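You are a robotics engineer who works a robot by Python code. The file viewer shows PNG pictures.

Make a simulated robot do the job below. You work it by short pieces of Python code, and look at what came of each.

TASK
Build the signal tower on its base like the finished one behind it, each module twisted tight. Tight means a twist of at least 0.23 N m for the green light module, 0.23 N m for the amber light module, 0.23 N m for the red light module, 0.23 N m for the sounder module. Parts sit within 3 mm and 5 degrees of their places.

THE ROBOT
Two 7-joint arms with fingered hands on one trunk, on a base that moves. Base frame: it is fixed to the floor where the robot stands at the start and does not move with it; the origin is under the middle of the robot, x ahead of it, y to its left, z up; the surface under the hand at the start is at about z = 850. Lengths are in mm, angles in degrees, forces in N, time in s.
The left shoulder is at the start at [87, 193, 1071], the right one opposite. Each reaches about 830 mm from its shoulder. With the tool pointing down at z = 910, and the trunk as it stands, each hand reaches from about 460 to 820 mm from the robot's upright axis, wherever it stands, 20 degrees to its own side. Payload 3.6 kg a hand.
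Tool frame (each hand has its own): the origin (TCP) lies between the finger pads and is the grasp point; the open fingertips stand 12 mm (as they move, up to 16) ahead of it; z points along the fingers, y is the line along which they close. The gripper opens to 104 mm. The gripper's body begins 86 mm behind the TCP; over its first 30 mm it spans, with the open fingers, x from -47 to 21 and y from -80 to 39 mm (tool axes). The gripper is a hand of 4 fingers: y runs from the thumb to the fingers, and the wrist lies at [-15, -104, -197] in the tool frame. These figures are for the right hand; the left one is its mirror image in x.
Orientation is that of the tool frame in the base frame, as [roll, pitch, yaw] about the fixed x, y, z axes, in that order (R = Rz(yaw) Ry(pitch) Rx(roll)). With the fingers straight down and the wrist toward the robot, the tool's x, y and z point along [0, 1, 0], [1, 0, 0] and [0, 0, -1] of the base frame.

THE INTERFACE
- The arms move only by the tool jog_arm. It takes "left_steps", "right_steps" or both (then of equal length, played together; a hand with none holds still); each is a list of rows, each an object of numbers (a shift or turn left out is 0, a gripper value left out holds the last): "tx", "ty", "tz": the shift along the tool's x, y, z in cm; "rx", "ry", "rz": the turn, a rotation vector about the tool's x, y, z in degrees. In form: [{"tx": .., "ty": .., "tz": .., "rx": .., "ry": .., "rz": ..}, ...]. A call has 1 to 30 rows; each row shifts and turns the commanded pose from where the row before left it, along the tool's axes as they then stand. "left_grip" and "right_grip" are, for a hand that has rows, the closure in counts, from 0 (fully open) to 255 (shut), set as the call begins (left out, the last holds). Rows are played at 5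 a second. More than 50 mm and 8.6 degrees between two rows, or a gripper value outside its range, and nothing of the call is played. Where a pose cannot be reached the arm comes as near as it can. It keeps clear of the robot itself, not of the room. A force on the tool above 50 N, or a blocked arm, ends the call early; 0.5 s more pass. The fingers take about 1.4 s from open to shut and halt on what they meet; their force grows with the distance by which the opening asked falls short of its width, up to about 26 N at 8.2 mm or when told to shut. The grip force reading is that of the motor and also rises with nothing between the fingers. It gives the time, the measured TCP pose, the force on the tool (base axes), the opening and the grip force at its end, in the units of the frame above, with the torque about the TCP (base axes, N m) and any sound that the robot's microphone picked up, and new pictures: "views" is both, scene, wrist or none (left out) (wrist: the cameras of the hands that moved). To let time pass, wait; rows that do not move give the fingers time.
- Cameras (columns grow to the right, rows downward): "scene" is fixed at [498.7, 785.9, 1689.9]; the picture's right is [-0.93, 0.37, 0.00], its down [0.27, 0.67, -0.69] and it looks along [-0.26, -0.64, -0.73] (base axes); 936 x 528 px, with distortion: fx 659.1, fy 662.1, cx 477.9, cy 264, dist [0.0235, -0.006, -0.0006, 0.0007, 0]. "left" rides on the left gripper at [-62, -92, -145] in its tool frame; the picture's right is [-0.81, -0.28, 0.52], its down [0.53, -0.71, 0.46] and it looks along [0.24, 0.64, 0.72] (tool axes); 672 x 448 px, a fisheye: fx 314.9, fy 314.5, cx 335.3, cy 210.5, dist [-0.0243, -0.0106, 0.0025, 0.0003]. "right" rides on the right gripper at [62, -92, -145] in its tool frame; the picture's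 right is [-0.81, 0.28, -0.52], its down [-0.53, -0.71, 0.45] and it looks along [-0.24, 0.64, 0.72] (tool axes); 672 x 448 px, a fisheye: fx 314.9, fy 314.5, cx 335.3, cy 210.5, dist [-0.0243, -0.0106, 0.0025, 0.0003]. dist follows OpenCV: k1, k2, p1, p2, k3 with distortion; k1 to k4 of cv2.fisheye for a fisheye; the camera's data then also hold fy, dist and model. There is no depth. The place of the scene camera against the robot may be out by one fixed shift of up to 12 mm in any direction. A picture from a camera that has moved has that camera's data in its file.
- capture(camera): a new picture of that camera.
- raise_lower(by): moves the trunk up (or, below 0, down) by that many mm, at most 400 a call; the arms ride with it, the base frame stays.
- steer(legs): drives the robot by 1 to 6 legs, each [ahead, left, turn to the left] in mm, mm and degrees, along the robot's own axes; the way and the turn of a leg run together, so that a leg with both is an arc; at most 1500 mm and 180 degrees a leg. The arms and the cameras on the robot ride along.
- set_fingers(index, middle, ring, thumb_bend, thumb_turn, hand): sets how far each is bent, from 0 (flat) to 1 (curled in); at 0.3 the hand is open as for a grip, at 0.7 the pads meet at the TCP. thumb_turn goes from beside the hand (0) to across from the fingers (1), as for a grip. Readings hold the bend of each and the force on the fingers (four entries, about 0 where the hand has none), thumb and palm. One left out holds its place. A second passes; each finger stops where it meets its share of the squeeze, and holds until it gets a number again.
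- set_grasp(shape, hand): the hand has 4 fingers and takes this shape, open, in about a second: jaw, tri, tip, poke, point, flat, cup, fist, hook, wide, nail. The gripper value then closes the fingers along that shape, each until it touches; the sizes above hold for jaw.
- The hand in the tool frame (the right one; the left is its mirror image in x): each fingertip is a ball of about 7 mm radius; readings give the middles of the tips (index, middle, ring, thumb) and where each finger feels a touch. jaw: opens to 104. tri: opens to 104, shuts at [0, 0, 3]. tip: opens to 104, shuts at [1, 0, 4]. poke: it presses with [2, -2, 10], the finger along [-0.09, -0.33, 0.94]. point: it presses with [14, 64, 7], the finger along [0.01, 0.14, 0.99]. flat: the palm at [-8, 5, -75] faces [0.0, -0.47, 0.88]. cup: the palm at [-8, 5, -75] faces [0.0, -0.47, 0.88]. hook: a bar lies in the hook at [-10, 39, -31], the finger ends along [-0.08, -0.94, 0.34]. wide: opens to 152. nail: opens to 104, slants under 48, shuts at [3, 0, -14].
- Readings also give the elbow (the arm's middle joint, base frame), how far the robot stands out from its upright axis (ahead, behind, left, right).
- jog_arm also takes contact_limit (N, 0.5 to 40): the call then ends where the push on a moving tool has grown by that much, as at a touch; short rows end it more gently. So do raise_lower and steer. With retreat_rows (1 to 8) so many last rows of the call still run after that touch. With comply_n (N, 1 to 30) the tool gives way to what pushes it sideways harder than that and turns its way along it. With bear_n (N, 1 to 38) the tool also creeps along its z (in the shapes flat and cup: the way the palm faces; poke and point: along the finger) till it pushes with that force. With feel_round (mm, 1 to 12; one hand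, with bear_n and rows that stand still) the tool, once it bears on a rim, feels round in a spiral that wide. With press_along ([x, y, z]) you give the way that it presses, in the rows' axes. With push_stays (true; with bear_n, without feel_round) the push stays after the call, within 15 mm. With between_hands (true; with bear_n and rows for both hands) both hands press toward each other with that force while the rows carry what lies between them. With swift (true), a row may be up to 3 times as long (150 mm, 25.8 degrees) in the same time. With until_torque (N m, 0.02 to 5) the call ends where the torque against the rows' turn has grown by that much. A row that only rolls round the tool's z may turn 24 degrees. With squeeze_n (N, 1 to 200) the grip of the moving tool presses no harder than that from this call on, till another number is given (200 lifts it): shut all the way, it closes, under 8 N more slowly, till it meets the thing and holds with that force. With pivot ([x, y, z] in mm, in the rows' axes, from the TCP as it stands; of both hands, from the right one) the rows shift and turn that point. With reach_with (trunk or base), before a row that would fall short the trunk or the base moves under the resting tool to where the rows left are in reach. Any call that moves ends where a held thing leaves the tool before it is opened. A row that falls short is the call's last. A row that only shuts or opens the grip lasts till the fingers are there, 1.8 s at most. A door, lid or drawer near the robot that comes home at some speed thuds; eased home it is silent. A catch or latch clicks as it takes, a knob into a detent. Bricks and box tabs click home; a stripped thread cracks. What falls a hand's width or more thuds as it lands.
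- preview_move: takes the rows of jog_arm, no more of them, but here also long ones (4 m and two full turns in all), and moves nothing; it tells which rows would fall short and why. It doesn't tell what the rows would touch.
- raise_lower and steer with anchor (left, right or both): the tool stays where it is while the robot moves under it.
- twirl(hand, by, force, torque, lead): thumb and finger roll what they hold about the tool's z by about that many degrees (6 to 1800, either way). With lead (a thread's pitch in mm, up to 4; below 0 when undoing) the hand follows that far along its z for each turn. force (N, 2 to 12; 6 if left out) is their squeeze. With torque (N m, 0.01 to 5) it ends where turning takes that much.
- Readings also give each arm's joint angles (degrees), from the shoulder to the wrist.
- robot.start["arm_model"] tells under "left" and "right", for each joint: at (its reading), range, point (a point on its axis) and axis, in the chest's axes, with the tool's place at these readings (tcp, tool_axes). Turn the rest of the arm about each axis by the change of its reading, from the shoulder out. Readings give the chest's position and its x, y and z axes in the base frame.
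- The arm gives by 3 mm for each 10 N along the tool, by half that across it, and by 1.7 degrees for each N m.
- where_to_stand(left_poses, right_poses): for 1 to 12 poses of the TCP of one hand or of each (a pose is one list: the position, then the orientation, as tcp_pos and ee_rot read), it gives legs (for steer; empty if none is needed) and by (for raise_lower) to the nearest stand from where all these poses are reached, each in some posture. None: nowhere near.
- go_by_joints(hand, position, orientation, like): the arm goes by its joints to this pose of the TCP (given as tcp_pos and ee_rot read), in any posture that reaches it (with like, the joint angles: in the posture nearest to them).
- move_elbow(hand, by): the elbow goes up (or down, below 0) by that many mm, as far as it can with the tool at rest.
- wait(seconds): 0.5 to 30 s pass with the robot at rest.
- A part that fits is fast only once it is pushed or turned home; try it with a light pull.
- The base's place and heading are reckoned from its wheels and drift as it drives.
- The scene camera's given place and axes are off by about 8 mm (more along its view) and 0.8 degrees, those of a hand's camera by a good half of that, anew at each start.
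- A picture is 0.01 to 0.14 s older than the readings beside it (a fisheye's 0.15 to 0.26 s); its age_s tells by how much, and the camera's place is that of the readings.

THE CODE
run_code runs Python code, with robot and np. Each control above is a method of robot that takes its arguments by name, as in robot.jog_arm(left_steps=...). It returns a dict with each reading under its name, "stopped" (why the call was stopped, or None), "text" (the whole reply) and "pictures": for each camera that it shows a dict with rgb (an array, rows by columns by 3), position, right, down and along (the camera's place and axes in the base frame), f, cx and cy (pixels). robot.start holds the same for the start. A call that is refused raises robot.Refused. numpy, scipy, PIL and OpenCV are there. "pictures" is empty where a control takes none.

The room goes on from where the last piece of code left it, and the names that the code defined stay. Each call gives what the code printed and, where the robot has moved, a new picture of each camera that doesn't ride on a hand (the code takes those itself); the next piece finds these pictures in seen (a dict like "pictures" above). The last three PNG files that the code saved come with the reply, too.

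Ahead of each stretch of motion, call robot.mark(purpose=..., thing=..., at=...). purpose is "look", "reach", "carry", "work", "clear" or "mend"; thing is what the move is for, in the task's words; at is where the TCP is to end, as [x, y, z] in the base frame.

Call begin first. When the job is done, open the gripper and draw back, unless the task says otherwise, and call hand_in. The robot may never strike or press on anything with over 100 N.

Request:
begin()

```text
The code runs in /workdir/runs/start0.
t: 0.0
left_tcp_pos: [422.2, 377.8, 1206.9]
left_ee_rot: [-180.0, 0.0, 89.9]
left_contact_force: [0.1, 1.1, -0.6]
left_torque: [-0.01, -0.01, -0.03]
left_finger_gap: 103.6
left_grasp_force: 0.1
left_shape: jaw
left_bend: [0.3, 0.3, 0.3, 0.3, 0.97]
left_finger forces: [0.0, 0.1, 0.0, 0.0, 0.1, 0.0]
left_fingertips: [[-5.6, 58.5, 2.6], [10.5, 59.2, 3.6], [28.8, 59.8, 0.1], [0.8, -59.3, 1.2]]
left_joint angles: [157.1, 68.9, -61.0, 94.1, 90.2, -115.2, 24.8]
left_elbow: [195.2, 473.6, 1156.6]
right_tcp_pos: [479.7, -67.1, 1219.4]
right_ee_rot: [179.9, 0.0, 90.0]
right_contact_force: [-0.9, -0.1, 0.4]
right_torque: [-0.02, 0.01, -0.02]
right_finger_gap: 103.8
right_grasp_force: 0.1
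right_shape: jaw
right_bend: [0.3, 0.3, 0.3, 0.3, 0.97]
right_finger forces: [0.0, 0.0, 0.0, 0.0, 0.0, 0.0]
right_fingertips: [[6.1, 58.2, 3.2], [-10.3, 58.7, 4.1], [-28.0, 59.0, -0.3], [-0.9, -58.9, 1.0]]
right_joint angles: [155.3, 25.0, -62.2, 90.3, -95.8, 115.2, -117.3]
right_elbow: [331.2, -299.7, 1232.9]
trunk travel left (down, up): [-300.0, 236.0]
robot x, y, heading: [0.2, -2.3, -0.1]
stands out: [556.0, 284.0, 542.0, 376.0]
chest position: [70.2, 0.2, 1081.7]
chest axes: [[0.8266, 0.0, -0.5628], [0.0, 1.0, 0.0], [0.5628, 0.0, 0.8266]]
at 0 s; pictures: scene
```

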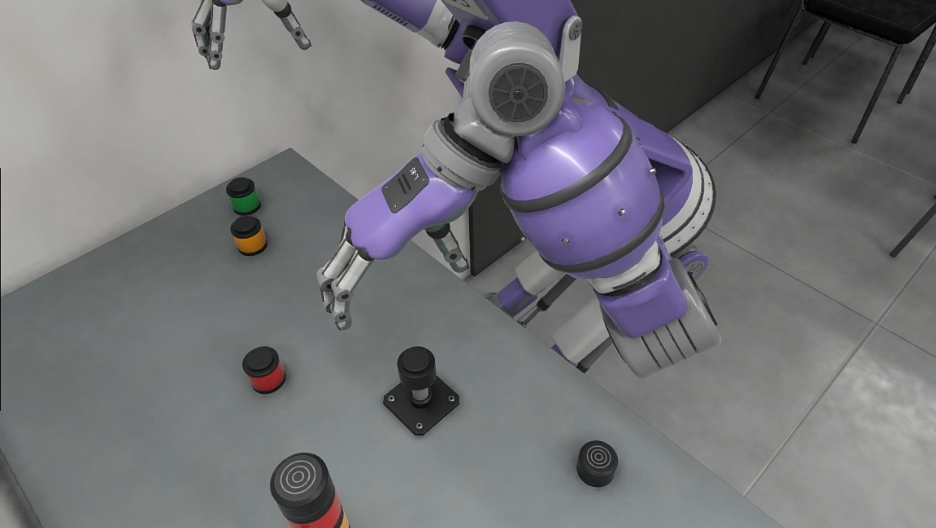

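```python
import numpy as np, cv2
from PIL import Image
print(robot.start.keys())
P={}
for c in ['scene','left','right']:
    r=robot.capture(c)
    print(c, r.keys())
    p=r['pictures'][c]; P[c]=p
    print({k:(v if k!='rgb' else v.shape) for k,v in p.items()})
    im=Image.fromarray(p['rgb']); im=im.resize((im.width*2,im.height*2),Image.LANCZOS); im.save(f'{c}0.png')
print(robot.start['arm_model'])
```

```text
dict_keys(['stopped', 'text', 't', 'left_tcp_pos', 'left_ee_rot', 'left_contact_force', 'left_torque', 'left_finger_gap', 'left_grasp_force', 'left_shape', 'left_bend', 'left_finger forces', 'left_fingertips', 'left_joint angles', 'left_elbow', 'right_tcp_pos', 'right_ee_rot', 'right_contact_force', 'right_torque', 'right_finger_gap', 'right_grasp_force', 'right_shape', 'right_bend', 'right_finger forces', 'right_fingertips', 'right_joint angles', 'right_elbow', 'trunk travel left (down, up)', 'robot x, y, heading', 'stands out', 'chest position', 'chest axes', 'pictures', 'arm_model'])
Traceback (most recent call last):
  File "code1", line 7, in <module>
    r=robot.capture(c)
TypeError: Robot.__getattr__.<locals>.call() takes 0 positional arguments but 1 was given
at 0 s; pictures: none, as the robot has not moved
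```

```python
P={}
for c in ['scene','left','right']:
    r=robot.capture(camera=c)
    print(c, r.keys())
    p=r['pictures'][c]; P[c]=p
    print({k:(v if k!='rgb' else v.shape) for k,v in p.items()})
    im=Image.fromarray(p['rgb']); im=im.resize((im.width*2,im.height*2),Image.LANCZOS); im.save(f'{c}0.png')
print(robot.start['arm_model'])
```

```text
scene dict_keys(['stopped', 'text', 'taken', 'pictures'])
{'position': array([ 498.7,  785.9, 1689.9]), 'right': array([-0.9288,  0.3707,  0.    ]), 'down': array([ 0.2688,  0.6734, -0.6887]), 'along': array([-0.2553, -0.6396, -0.7251]), 'f': 659.1, 'cx': 477.9, 'cy': 264.0, 'fy': 662.1, 'dist': array([ 0.0235, -0.006 , -0.0006,  0.0007,  0.    ]), 'model': 'radial', 'age_s': 0.123, 'rgb': (528, 936, 3)}
left dict_keys(['stopped', 'text', 'taken', 'pictures'])
{'position': array([ 332.8,  312.3, 1353.2]), 'right': array([-0.2743, -0.8102, -0.518 ]), 'down': array([-0.714 ,  0.5325, -0.4547]), 'along': array([ 0.6442,  0.2451, -0.7245]), 'f': 314.9, 'cx': 335.3, 'cy': 210.5, 'fy': 314.5, 'dist': array([-0.0243, -0.0106,  0.0025,  0.0003]), 'model': 'fisheye', 'age_s': 0.206, 'rgb': (448, 672, 3)}
right dict_keys(['stopped', 'text', 'taken', 'pictures'])
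{'position': array([ 388.6,   -4.7, 1365.2]), 'right': array([ 0.2737, -0.8106,  0.5178]), 'down': array([-0.7131, -0.5323, -0.4562]), 'along': array([ 0.6453, -0.2444, -0.7237]), 'f': 314.9, 'cx': 335.3, 'cy': 210.5, 'fy': 314.5, 'dist': array([-0.0243, -0.0106,  0.0025,  0.0003]), 'model': 'fisheye', 'age_s': 0.198, 'rgb': (448, 672, 3)}
{'left': {'at': [157.1, 68.86, -61.01, 94.06, 90.21, -115.17, 24.81], 'range': [[-66.0, 170.0], [-23.0, 147.0], [-147.0, 147.0], [2.0, 144.0], [-164.0, 164.0], [-115.0, 115.0], [-172.0, 172.0]], 'point': [[20.0, 124.6, 0.0], [20.0, 192.6, 0.0], [33.1, 279.9, 31.1], [60.0, 474.4, 131.1], [51.1, 465.8, 226.9], [23.9, 391.3, 406.0], [76.0, 391.3, 388.3]], 'axis': [[0.0, -1.0, 0.0], [-0.9212, 0.0, 0.3892], [-0.1403, -0.9327, -0.3322], [0.9817, -0.1748, 0.0761], [0.1386, 0.3807, -0.9142], [-0.1344, -0.9074, -0.3982], [-0.947, -0.0008, 0.3213]], 'slides': [False, False, False, False, False, False, False], 'tcp': [221.3, 376.4, 301.7], 'tool_axes': [[-0.0005, 1.0, 0.001], [0.8265, -0.0002, 0.5629], [0.5629, 0.0011, -0.8265]]}, 'right': {'at': [155.34, 24.97, -62.22, 90.33, -95.83, 115.16, -117.27], 'range': [[-66.0, 170.0], [-23.0, 147.0], [-147.0, 147.0], [2.0, 144.0], [-164.0, 164.0], [-115.0, 115.0], [-172.0, 172.0]], 'point': [[20.0, -124.6, 0.0], [20.0, -192.6, 0.0], [55.4, -232.1, 77.1], [130.2, -300.9, 272.6], [116.3, -239.0, 345.5], [63.4, -81.4, 449.1], [115.5, -81.4, 431.5]], 'axis': [[0.0, -1.0, 0.0], [0.9088, 0.0, -0.4172], [0.3782, -0.4221, 0.8239], [-0.8861, -0.4225, 0.1903], [-0.2699, 0.8045, 0.5291], [-0.2847, 0.4582, -0.842], [0.9473, 0.0, -0.3203]], 'slides': [False, False, False, False, False, False, False], 'tcp': [260.9, -66.4, 345.1], 'tool_axes': [[0.0, 1.0, 0.0], [0.8259, 0.0, 0.5638], [0.5638, 0.0, -0.8259]]}}
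at 0 s; pictures: scene0.png, left0.png, right0.png
```

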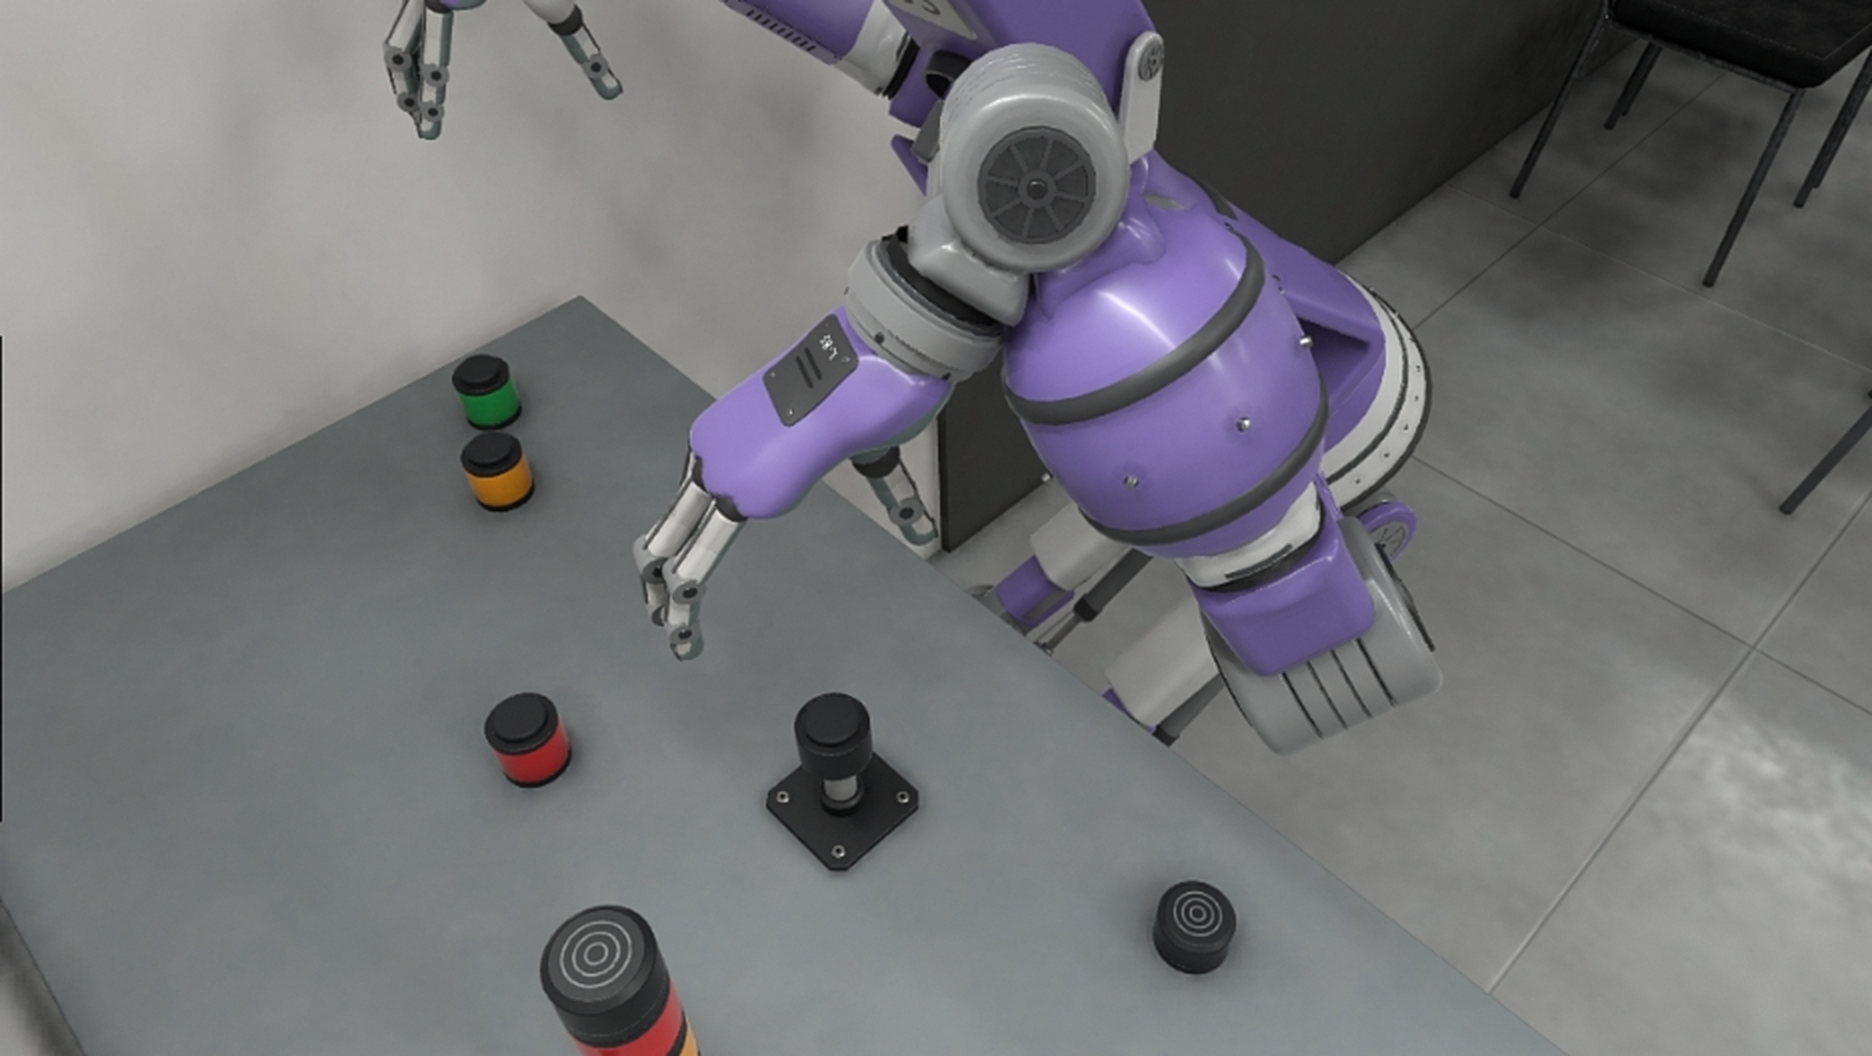

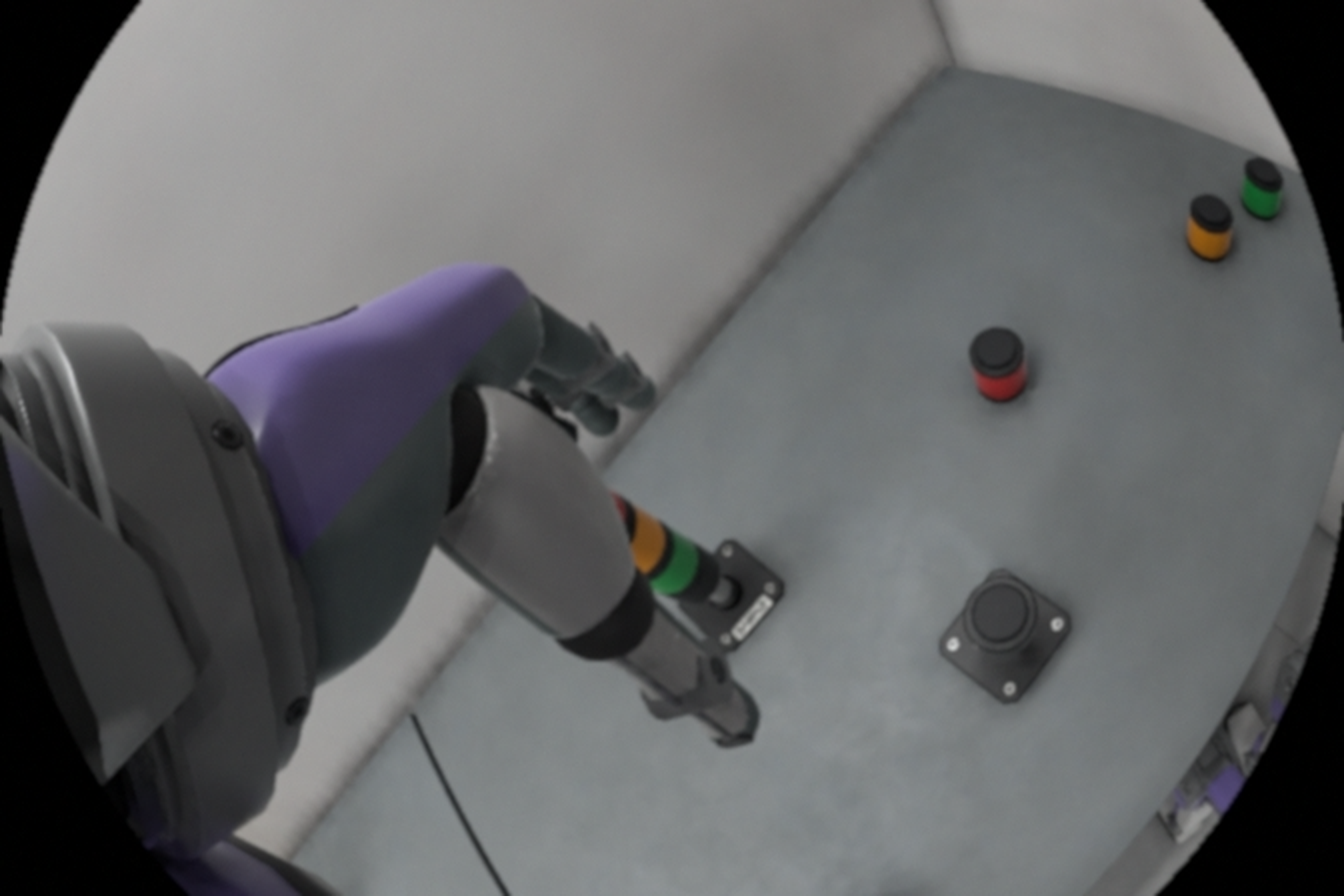

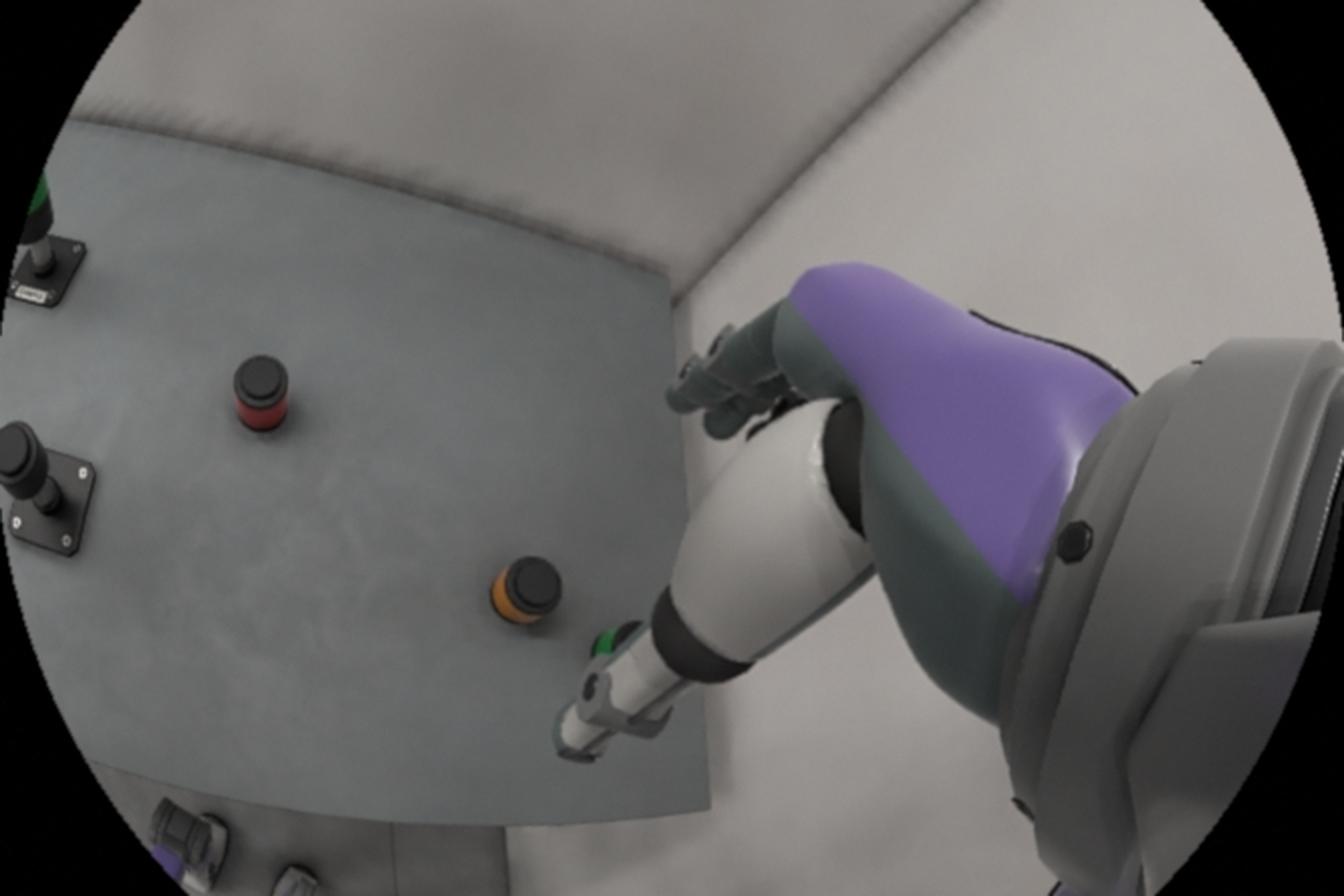

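```python
def crop(p,x0,y0,x1,y1,s=8,gamma=1.0,grid=10):
    a=p['rgb'] if isinstance(p,dict) else p
    a=a[y0:y1,x0:x1].astype(np.float32)/255
    a=np.clip(a**gamma,0,1)
    im=cv2.resize(a,None,fx=s,fy=s,interpolation=cv2.INTER_CUBIC)
    im=np.clip(im*255,0,255).astype(np.uint8).copy()
    if grid:
        for x in range((x0//grid+1)*grid,x1,grid):
            X=int((x-x0+0.5)*s); cv2.line(im,(X,0),(X,6),(255,255,0),1); cv2.putText(im,str(x),(X-12,18),0,0.4,(255,255,0),1)
        for y in range((y0//grid+1)*grid,y1,grid):
            Y=int((y-y0+0.5)*s); cv2.line(im,(0,Y),(6,Y),(255,255,0),1); cv2.putText(im,str(y),(8,Y+4),0,0.4,(255,255,0),1)
    return im
def tile(ims,cols):
    H=max(i.shape[0] for i in ims);W=max(i.shape[1] for i in ims)
    rows=(len(ims)+cols-1)//cols
    o=np.zeros((H*rows,W*cols,3),np.uint8)
    for k,i in enumerate(ims):
        r,c=divmod(k,cols); o[r*H:r*H+i.shape[0],c*W:c*W+i.shape[1]]=i
    return o
def save(a,n): Image.fromarray(a).save(n)
def avgcap(c,n=8):
    acc=None
    for i in range(n):
        p=robot.capture(camera=c)['pictures'][c]
        acc=p['rgb'].astype(np.float32) if acc is None else acc+p['rgb']
    q=dict(p); q['rgb']=np.clip(acc/n+0.5,0,255).astype(np.uint8); q['rgbf']=acc/n
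    return q
P={c:avgcap(c) for c in ['scene','left','right']}
S=P['scene']
save(tile([crop(S,215,170,285,260,8,0.6),crop(S,230,330,300,410,8,0.6),crop(S,565,425,635,500,8,0.6)],3),'a.png')
save(tile([crop(S,375,335,470,445,8,0.6),crop(S,260,440,360,528,8,0.6)],2),'b.png')
save(tile([crop(P['left'],290,230,400,340,7,0.6),crop(P['left'],455,270,550,365,8,0.6)],2),'c.png')
```

```text
at 0 s; pictures: a.png, b.png, c.png
```

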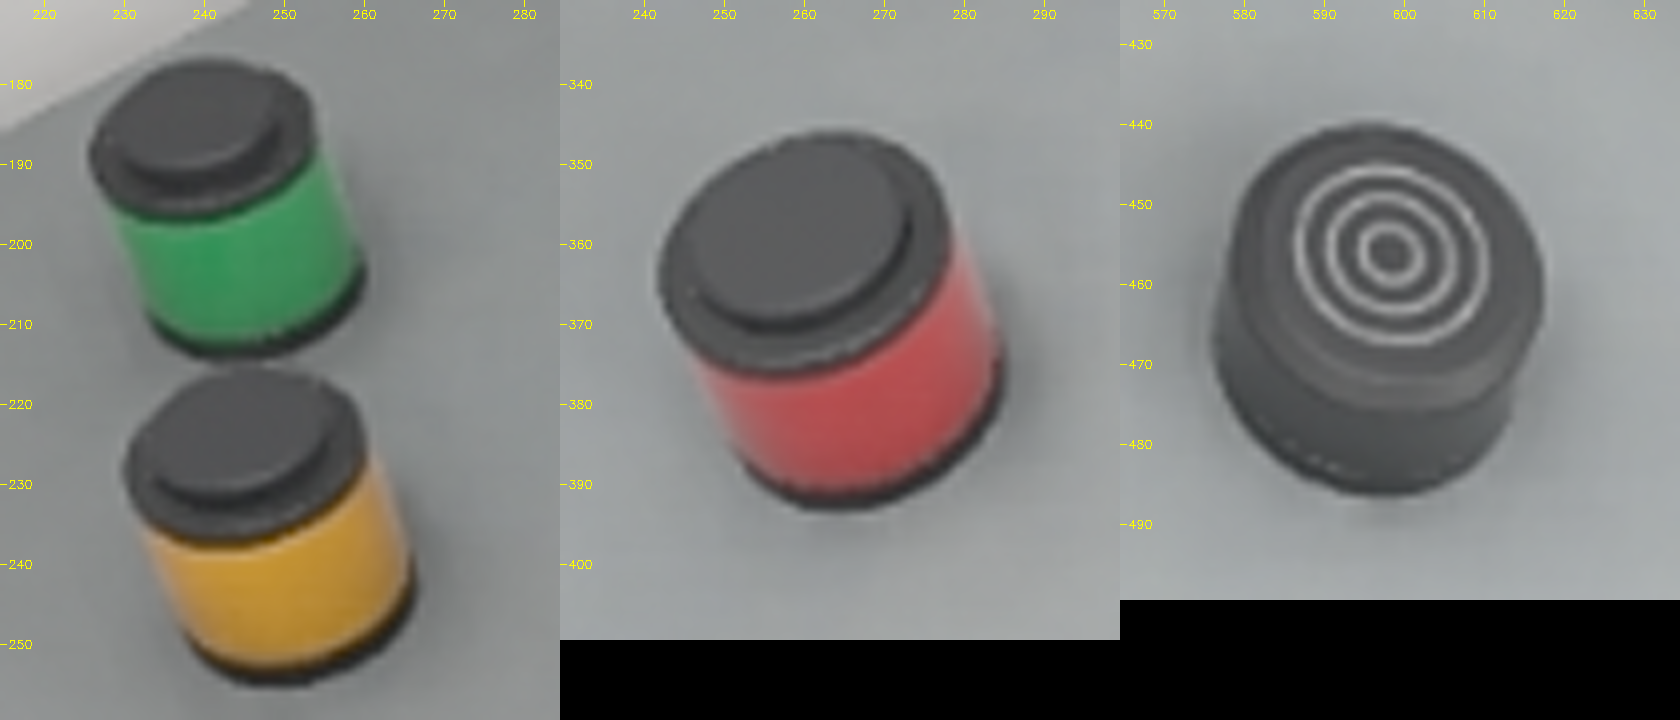

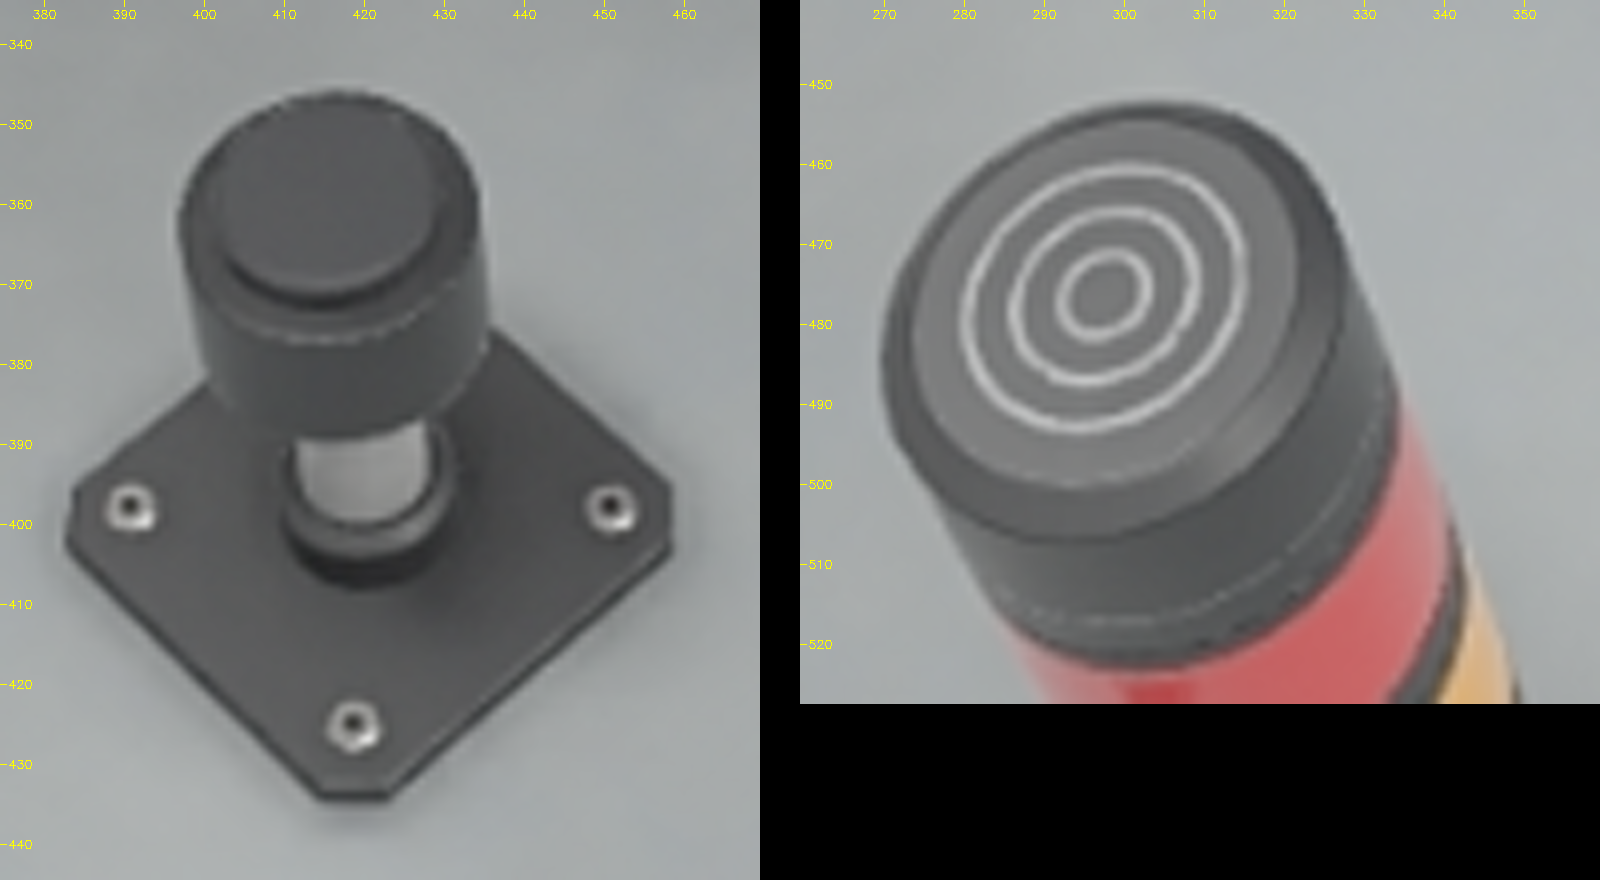

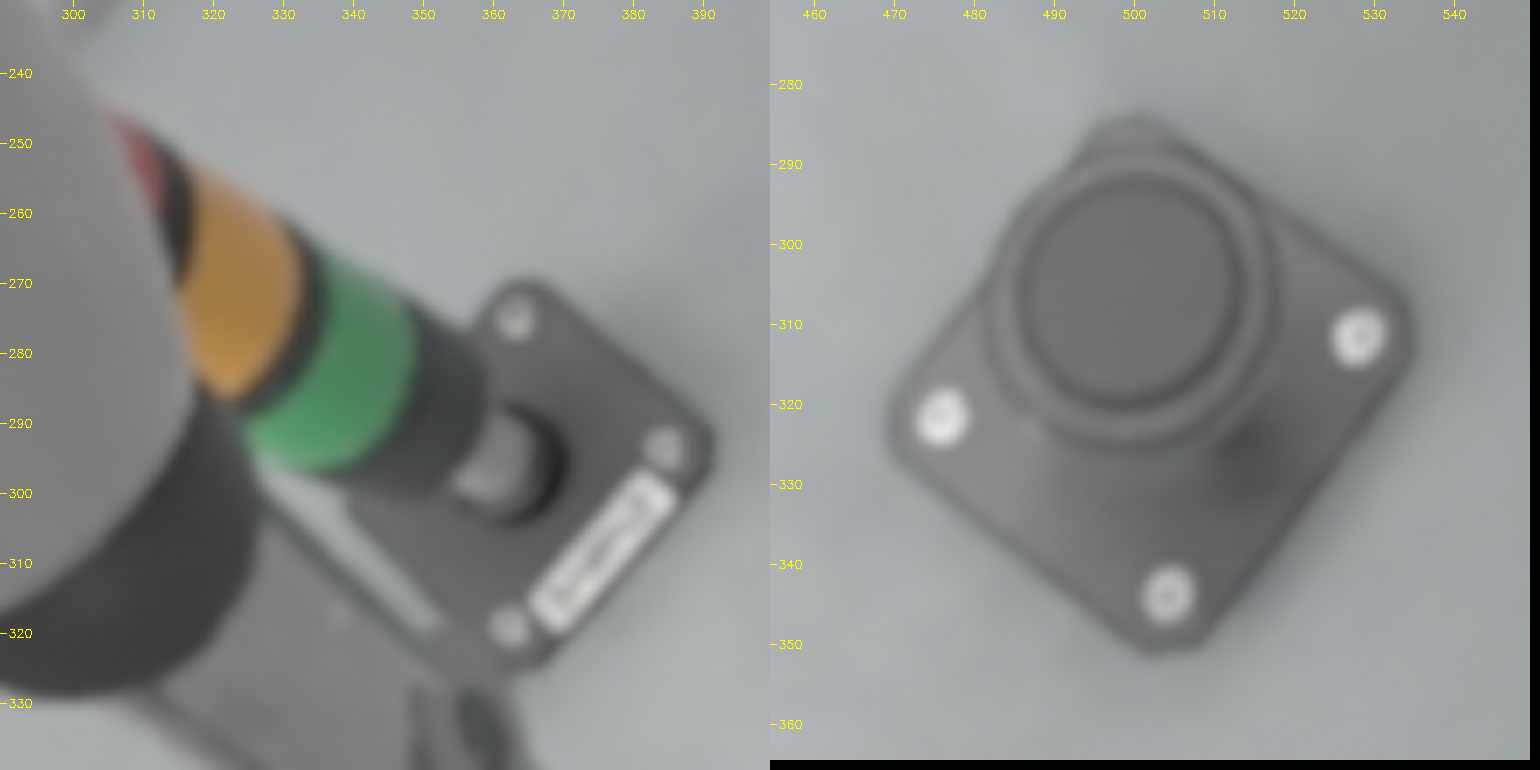

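```python
from scipy.spatial.transform import Rotation as Rot
from scipy.optimize import least_squares
def camR(p): 
    M=np.array([p['right'],p['down'],p['along']]).T
    u,s,vt=np.linalg.svd(M); return u@vt
def proj(p,X,R=None,C=None):
    R=camR(p) if R is None else R; C=np.array(p['position']) if C is None else C
    X=np.atleast_2d(X); Xc=(X-C)@R
    d=p['dist']
    if p['model']=='fisheye':
        r=np.hypot(Xc[:,0],Xc[:,1]); th=np.arctan2(r,Xc[:,2])
        td=th*(1+d[0]*th**2+d[1]*th**4+d[2]*th**6+d[3]*th**8)
        k=td/np.maximum(r,1e-9); x=Xc[:,0]*k; y=Xc[:,1]*k
    else:
        a=Xc[:,0]/Xc[:,2]; b=Xc[:,1]/Xc[:,2]; r2=a*a+b*b
        k=1+d[0]*r2+d[1]*r2**2+d[4]*r2**3
        x=a*k+2*d[2]*a*b+d[3]*(r2+2*a*a); y=b*k+d[2]*(r2+2*b*b)+2*d[3]*a*b
    return np.stack([x*p['f']+p['cx'],y*p['fy']+p['cy']],1)
def ray(p,uv,R=None):
    R=camR(p) if R is None else R
    K=np.array([[p['f'],0,p['cx']],[0,p['fy'],p['cy']],[0,0,1.]])
    uv=np.array(uv,float).reshape(-1,1,2)
    if p['model']=='fisheye':
        x=(uv[:,0,0]-p['cx'])/p['f']; y=(uv[:,0,1]-p['cy'])/p['fy']; td=np.hypot(x,y); th=td.copy(); d=p['dist']
        for i in range(20): th=td/(1+d[0]*th**2+d[1]*th**4+d[2]*th**6+d[3]*th**8)
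        v=np.stack([x/td*np.sin(th),y/td*np.sin(th),np.cos(th)],1)
    else:
        n=cv2.undistortPoints(uv,K,np.array(p['dist']))[:,0]; v=np.c_[n,np.ones(len(n))]; v/=np.linalg.norm(v,axis=1)[:,None]
    return v@R.T
def onz(p,uv,z):
    v=ray(p,uv); C=np.array(p['position']); return C+v*((z-C[2])/v[:,2])[:,None]
def tri(obs):
    A=np.zeros((3,3));b=np.zeros(3)
    for p,uv in obs:
        v=ray(p,uv)[0]; M=np.eye(3)-np.outer(v,v); A+=M; b+=M@np.array(p['position'])
    X=np.linalg.solve(A,b)
    return X,[np.round(proj(p,X)[0]-uv,1) for p,uv in obs]
np.set_printoptions(precision=1,suppress=True,linewidth=160)
L,R_=P['left'],P['right']
save(tile([crop(L,475,155,525,210,10,0.6),crop(L,585,70,650,140,10,0.6)],2),'a.png')
save(tile([crop(R_,0,200,60,285,8,0.6),crop(R_,105,170,155,225,10,0.6),crop(R_,235,270,290,320,10,0.6)],3),'b.png')
print('base top',tri([(S,(415.5,358.5)),(L,(499.3,305.8)),(R_,(8,224))]))
print('red top',tri([(S,(259.5,357.5)),(L,(498,174.5)),(R_,(130.5,187.5))]))
print('amber top',tri([(S,(244.5,223.5)),(L,(606,105)),(R_,(267,291))]))
print('green top',tri([(S,(239.5,184)),(L,(632,86))]))
print('screw',tri([(S,(390.8,397.8)),(L,(476,321.5))]), tri([(S,(390.8,397.8)),(R_,(41.5,236))]))
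print('screw',tri([(S,(418.6,424.8)),(L,(476,321.5))]))
print('screw',tri([(S,(450.8,398)),(L,(504.3,343.8)),(R_,(8,261))]))
print('screw',tri([(L,(528,311.5)),(R_,(33,270))]))
print('sounder',onz(S,(598.3,456.3),890),onz(S,(598.3,456.3),880))
```

```text
base top (array([399.5, 285.8, 971.7]), [array([-8.6,  5.8]), array([8.4, 0.5]), array([-5.7, -0.4])])
red top (array([585.8, 174.5, 928.7]), [array([-2.2,  4.4]), array([ 5.2, -3. ]), array([-3.5, -1.2])])
amber top (array([563.3, -89.6, 939.6]), [array([-0.2,  6.6]), array([ 5.2, -4.6]), array([-2.7, -2.1])])
green top (array([ 548. , -146.9,  972.7]), [array([4. , 7.2]), array([ 1.2, -6.8])])
screw (array([419.8, 323.3, 956.3]), [array([10.7,  1. ]), array([ -0.9, -10.7])]) (array([432.8, 267.6, 881.4]), [array([-5.3,  0.9]), array([-2.8,  3.1])])
screw (array([410.6, 333.3, 903.7]), [array([-4.9, -0.7]), array([0. , 4.7])])
screw (array([360. , 303.3, 881.7]), [array([-8.4,  4.4]), array([5.8, 2.7]), array([-3.7, -0.4])])
screw (array([390.2, 254.2, 863.3]), [array([1.2, 1.4]), array([ 0.6, -1.7])])
sounder [[198.9 459.8 890. ]] [[195.1 455.7 880. ]]
at 0 s; pictures: a.png, b.png
```

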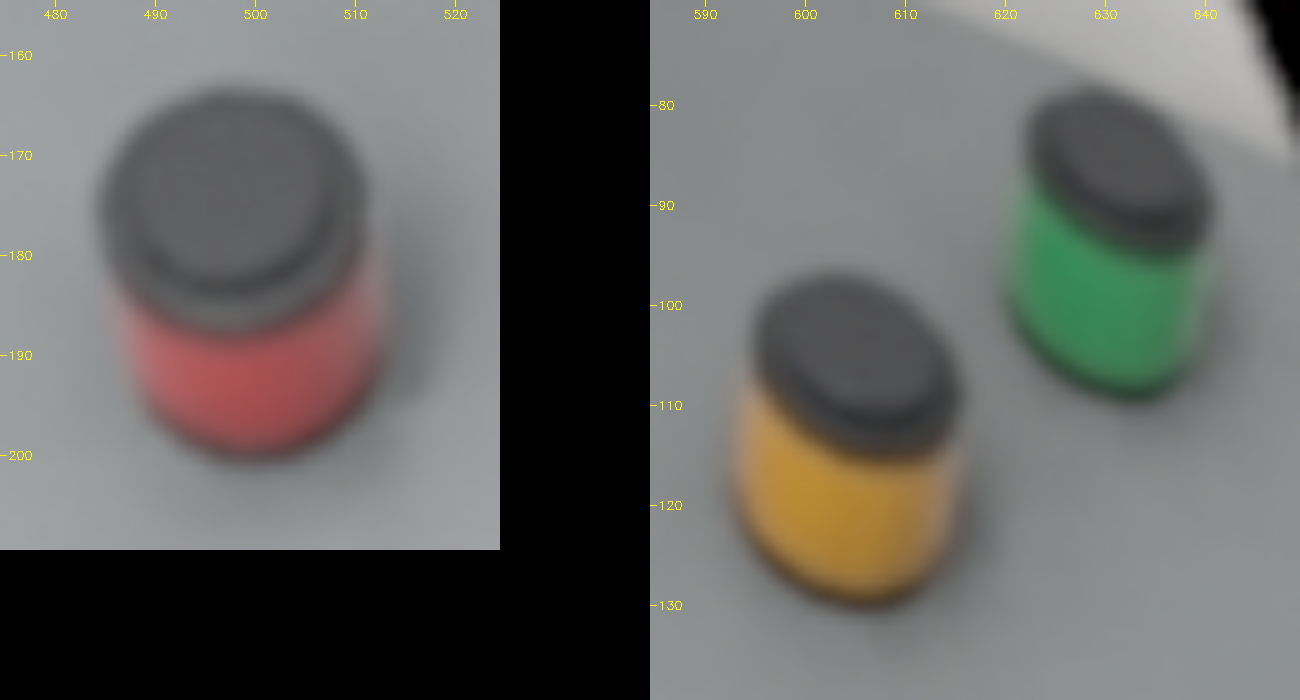

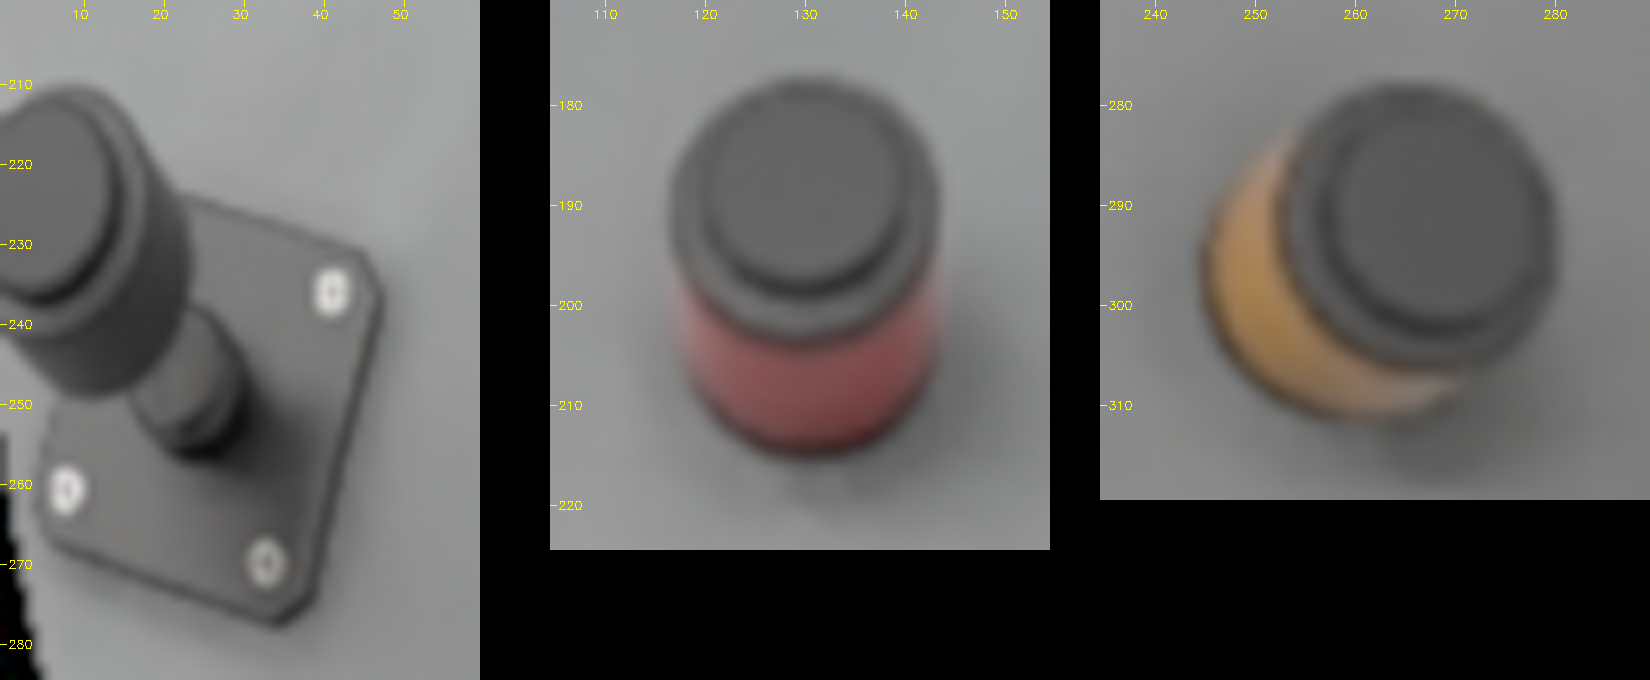

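```python
def toolR(rot): return Rot.from_euler('xyz',rot,degrees=True).as_matrix()
st=robot.start
def tips(r,h):
    return np.array(r[h+'_tcp_pos'])+np.array(r[h+'_fingertips'])@toolR(r[h+'_ee_rot']).T
def cropmark(p,x0,y0,x1,y1,s,pts=None,gamma=0.7,circ=None,curves=None):
    im=crop(p,x0,y0,x1,y1,s,gamma)
    f=lambda u:(int(round((u[0]-x0+0.5)*s)),int(round((u[1]-y0+0.5)*s)))
    if pts is not None:
        for k,u in enumerate(pts):
            cv2.circle(im,f(u),2,(255,0,0),-1)
            if circ is not None: cv2.circle(im,f(u),int(circ[k]*s),(255,0,0),1)
    if curves is not None:
        for c in curves:
            for u in c: cv2.circle(im,f(u),1,(255,0,255),-1)
    return im
TL,TR=tips(st,'left'),tips(st,'right')
def rad(p,X): return 7*p['f']/np.linalg.norm(X-p['position'],axis=1)
print(proj(S,TL),proj(S,TR),proj(L,TL),proj(R_,TR))
save(tile([cropmark(S,305,255,385,340,8,proj(S,TL),circ=rad(S,TL)),cropmark(S,420,215,490,290,8,proj(S,TL),circ=rad(S,TL)),cropmark(S,180,0,250,80,8,proj(S,TR),circ=rad(S,TR)),cropmark(S,260,0,330,70,8,proj(S,TR),circ=rad(S,TR))],2),'a.png')
save(tile([cropmark(L,260,150,345,230,8,proj(L,TL),circ=rad(L,TL)),cropmark(L,310,310,395,390,8,proj(L,TL),circ=rad(L,TL)),cropmark(R_,320,150,405,230,8,proj(R_,TR),circ=rad(R_,TR)),cropmark(R_,265,310,350,390,8,proj(R_,TR),circ=rad(R_,TR))],2),'b.png')
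print(onz(S,[(290,148),(785,527),(0,297),(0,450),(40,527)],850))
print(onz(L,[(474,34),(648,86),(305,232),(150,430)],850))
print(onz(R_,[(334,135),(355,403),(45,381),(40,60)],850))
```

```text
[[332.8 318.3]
 [336.2 331.9]
 [339.6 344.7]
 [452.6 287.3]] [[212.8  86.3]
 [211.2  80.7]
 [208.5  71.3]
 [300.1  65.5]] [[318.1 201.8]
 [300.7 214. ]
 [278.1 224.5]
 [363.8 371.3]] [[348.9 198.1]
 [366.8 210.8]
 [389.6 220.8]
 [303.4 365.9]]
[[ 445.9 -412.3  850. ]
 [  11.3  615.   850. ]
 [ 969.3 -179.3  850. ]
 [ 944.3  127.8  850. ]
 [ 887.9  264.3  850. ]]
[[1054.8 -101.6  850. ]
 [ 578.  -312.4  850. ]
 [ 776.1  569.   850. ]
 [ 427.6 1337.9  850. ]]
[[1075.8  -97.4  850. ]
 [ 468.4 -352.7  850. ]
 [ 248.2  149.6  850. ]
 [ 727.8  685.5  850. ]]
at 0 s; pictures: a.png, b.png
```

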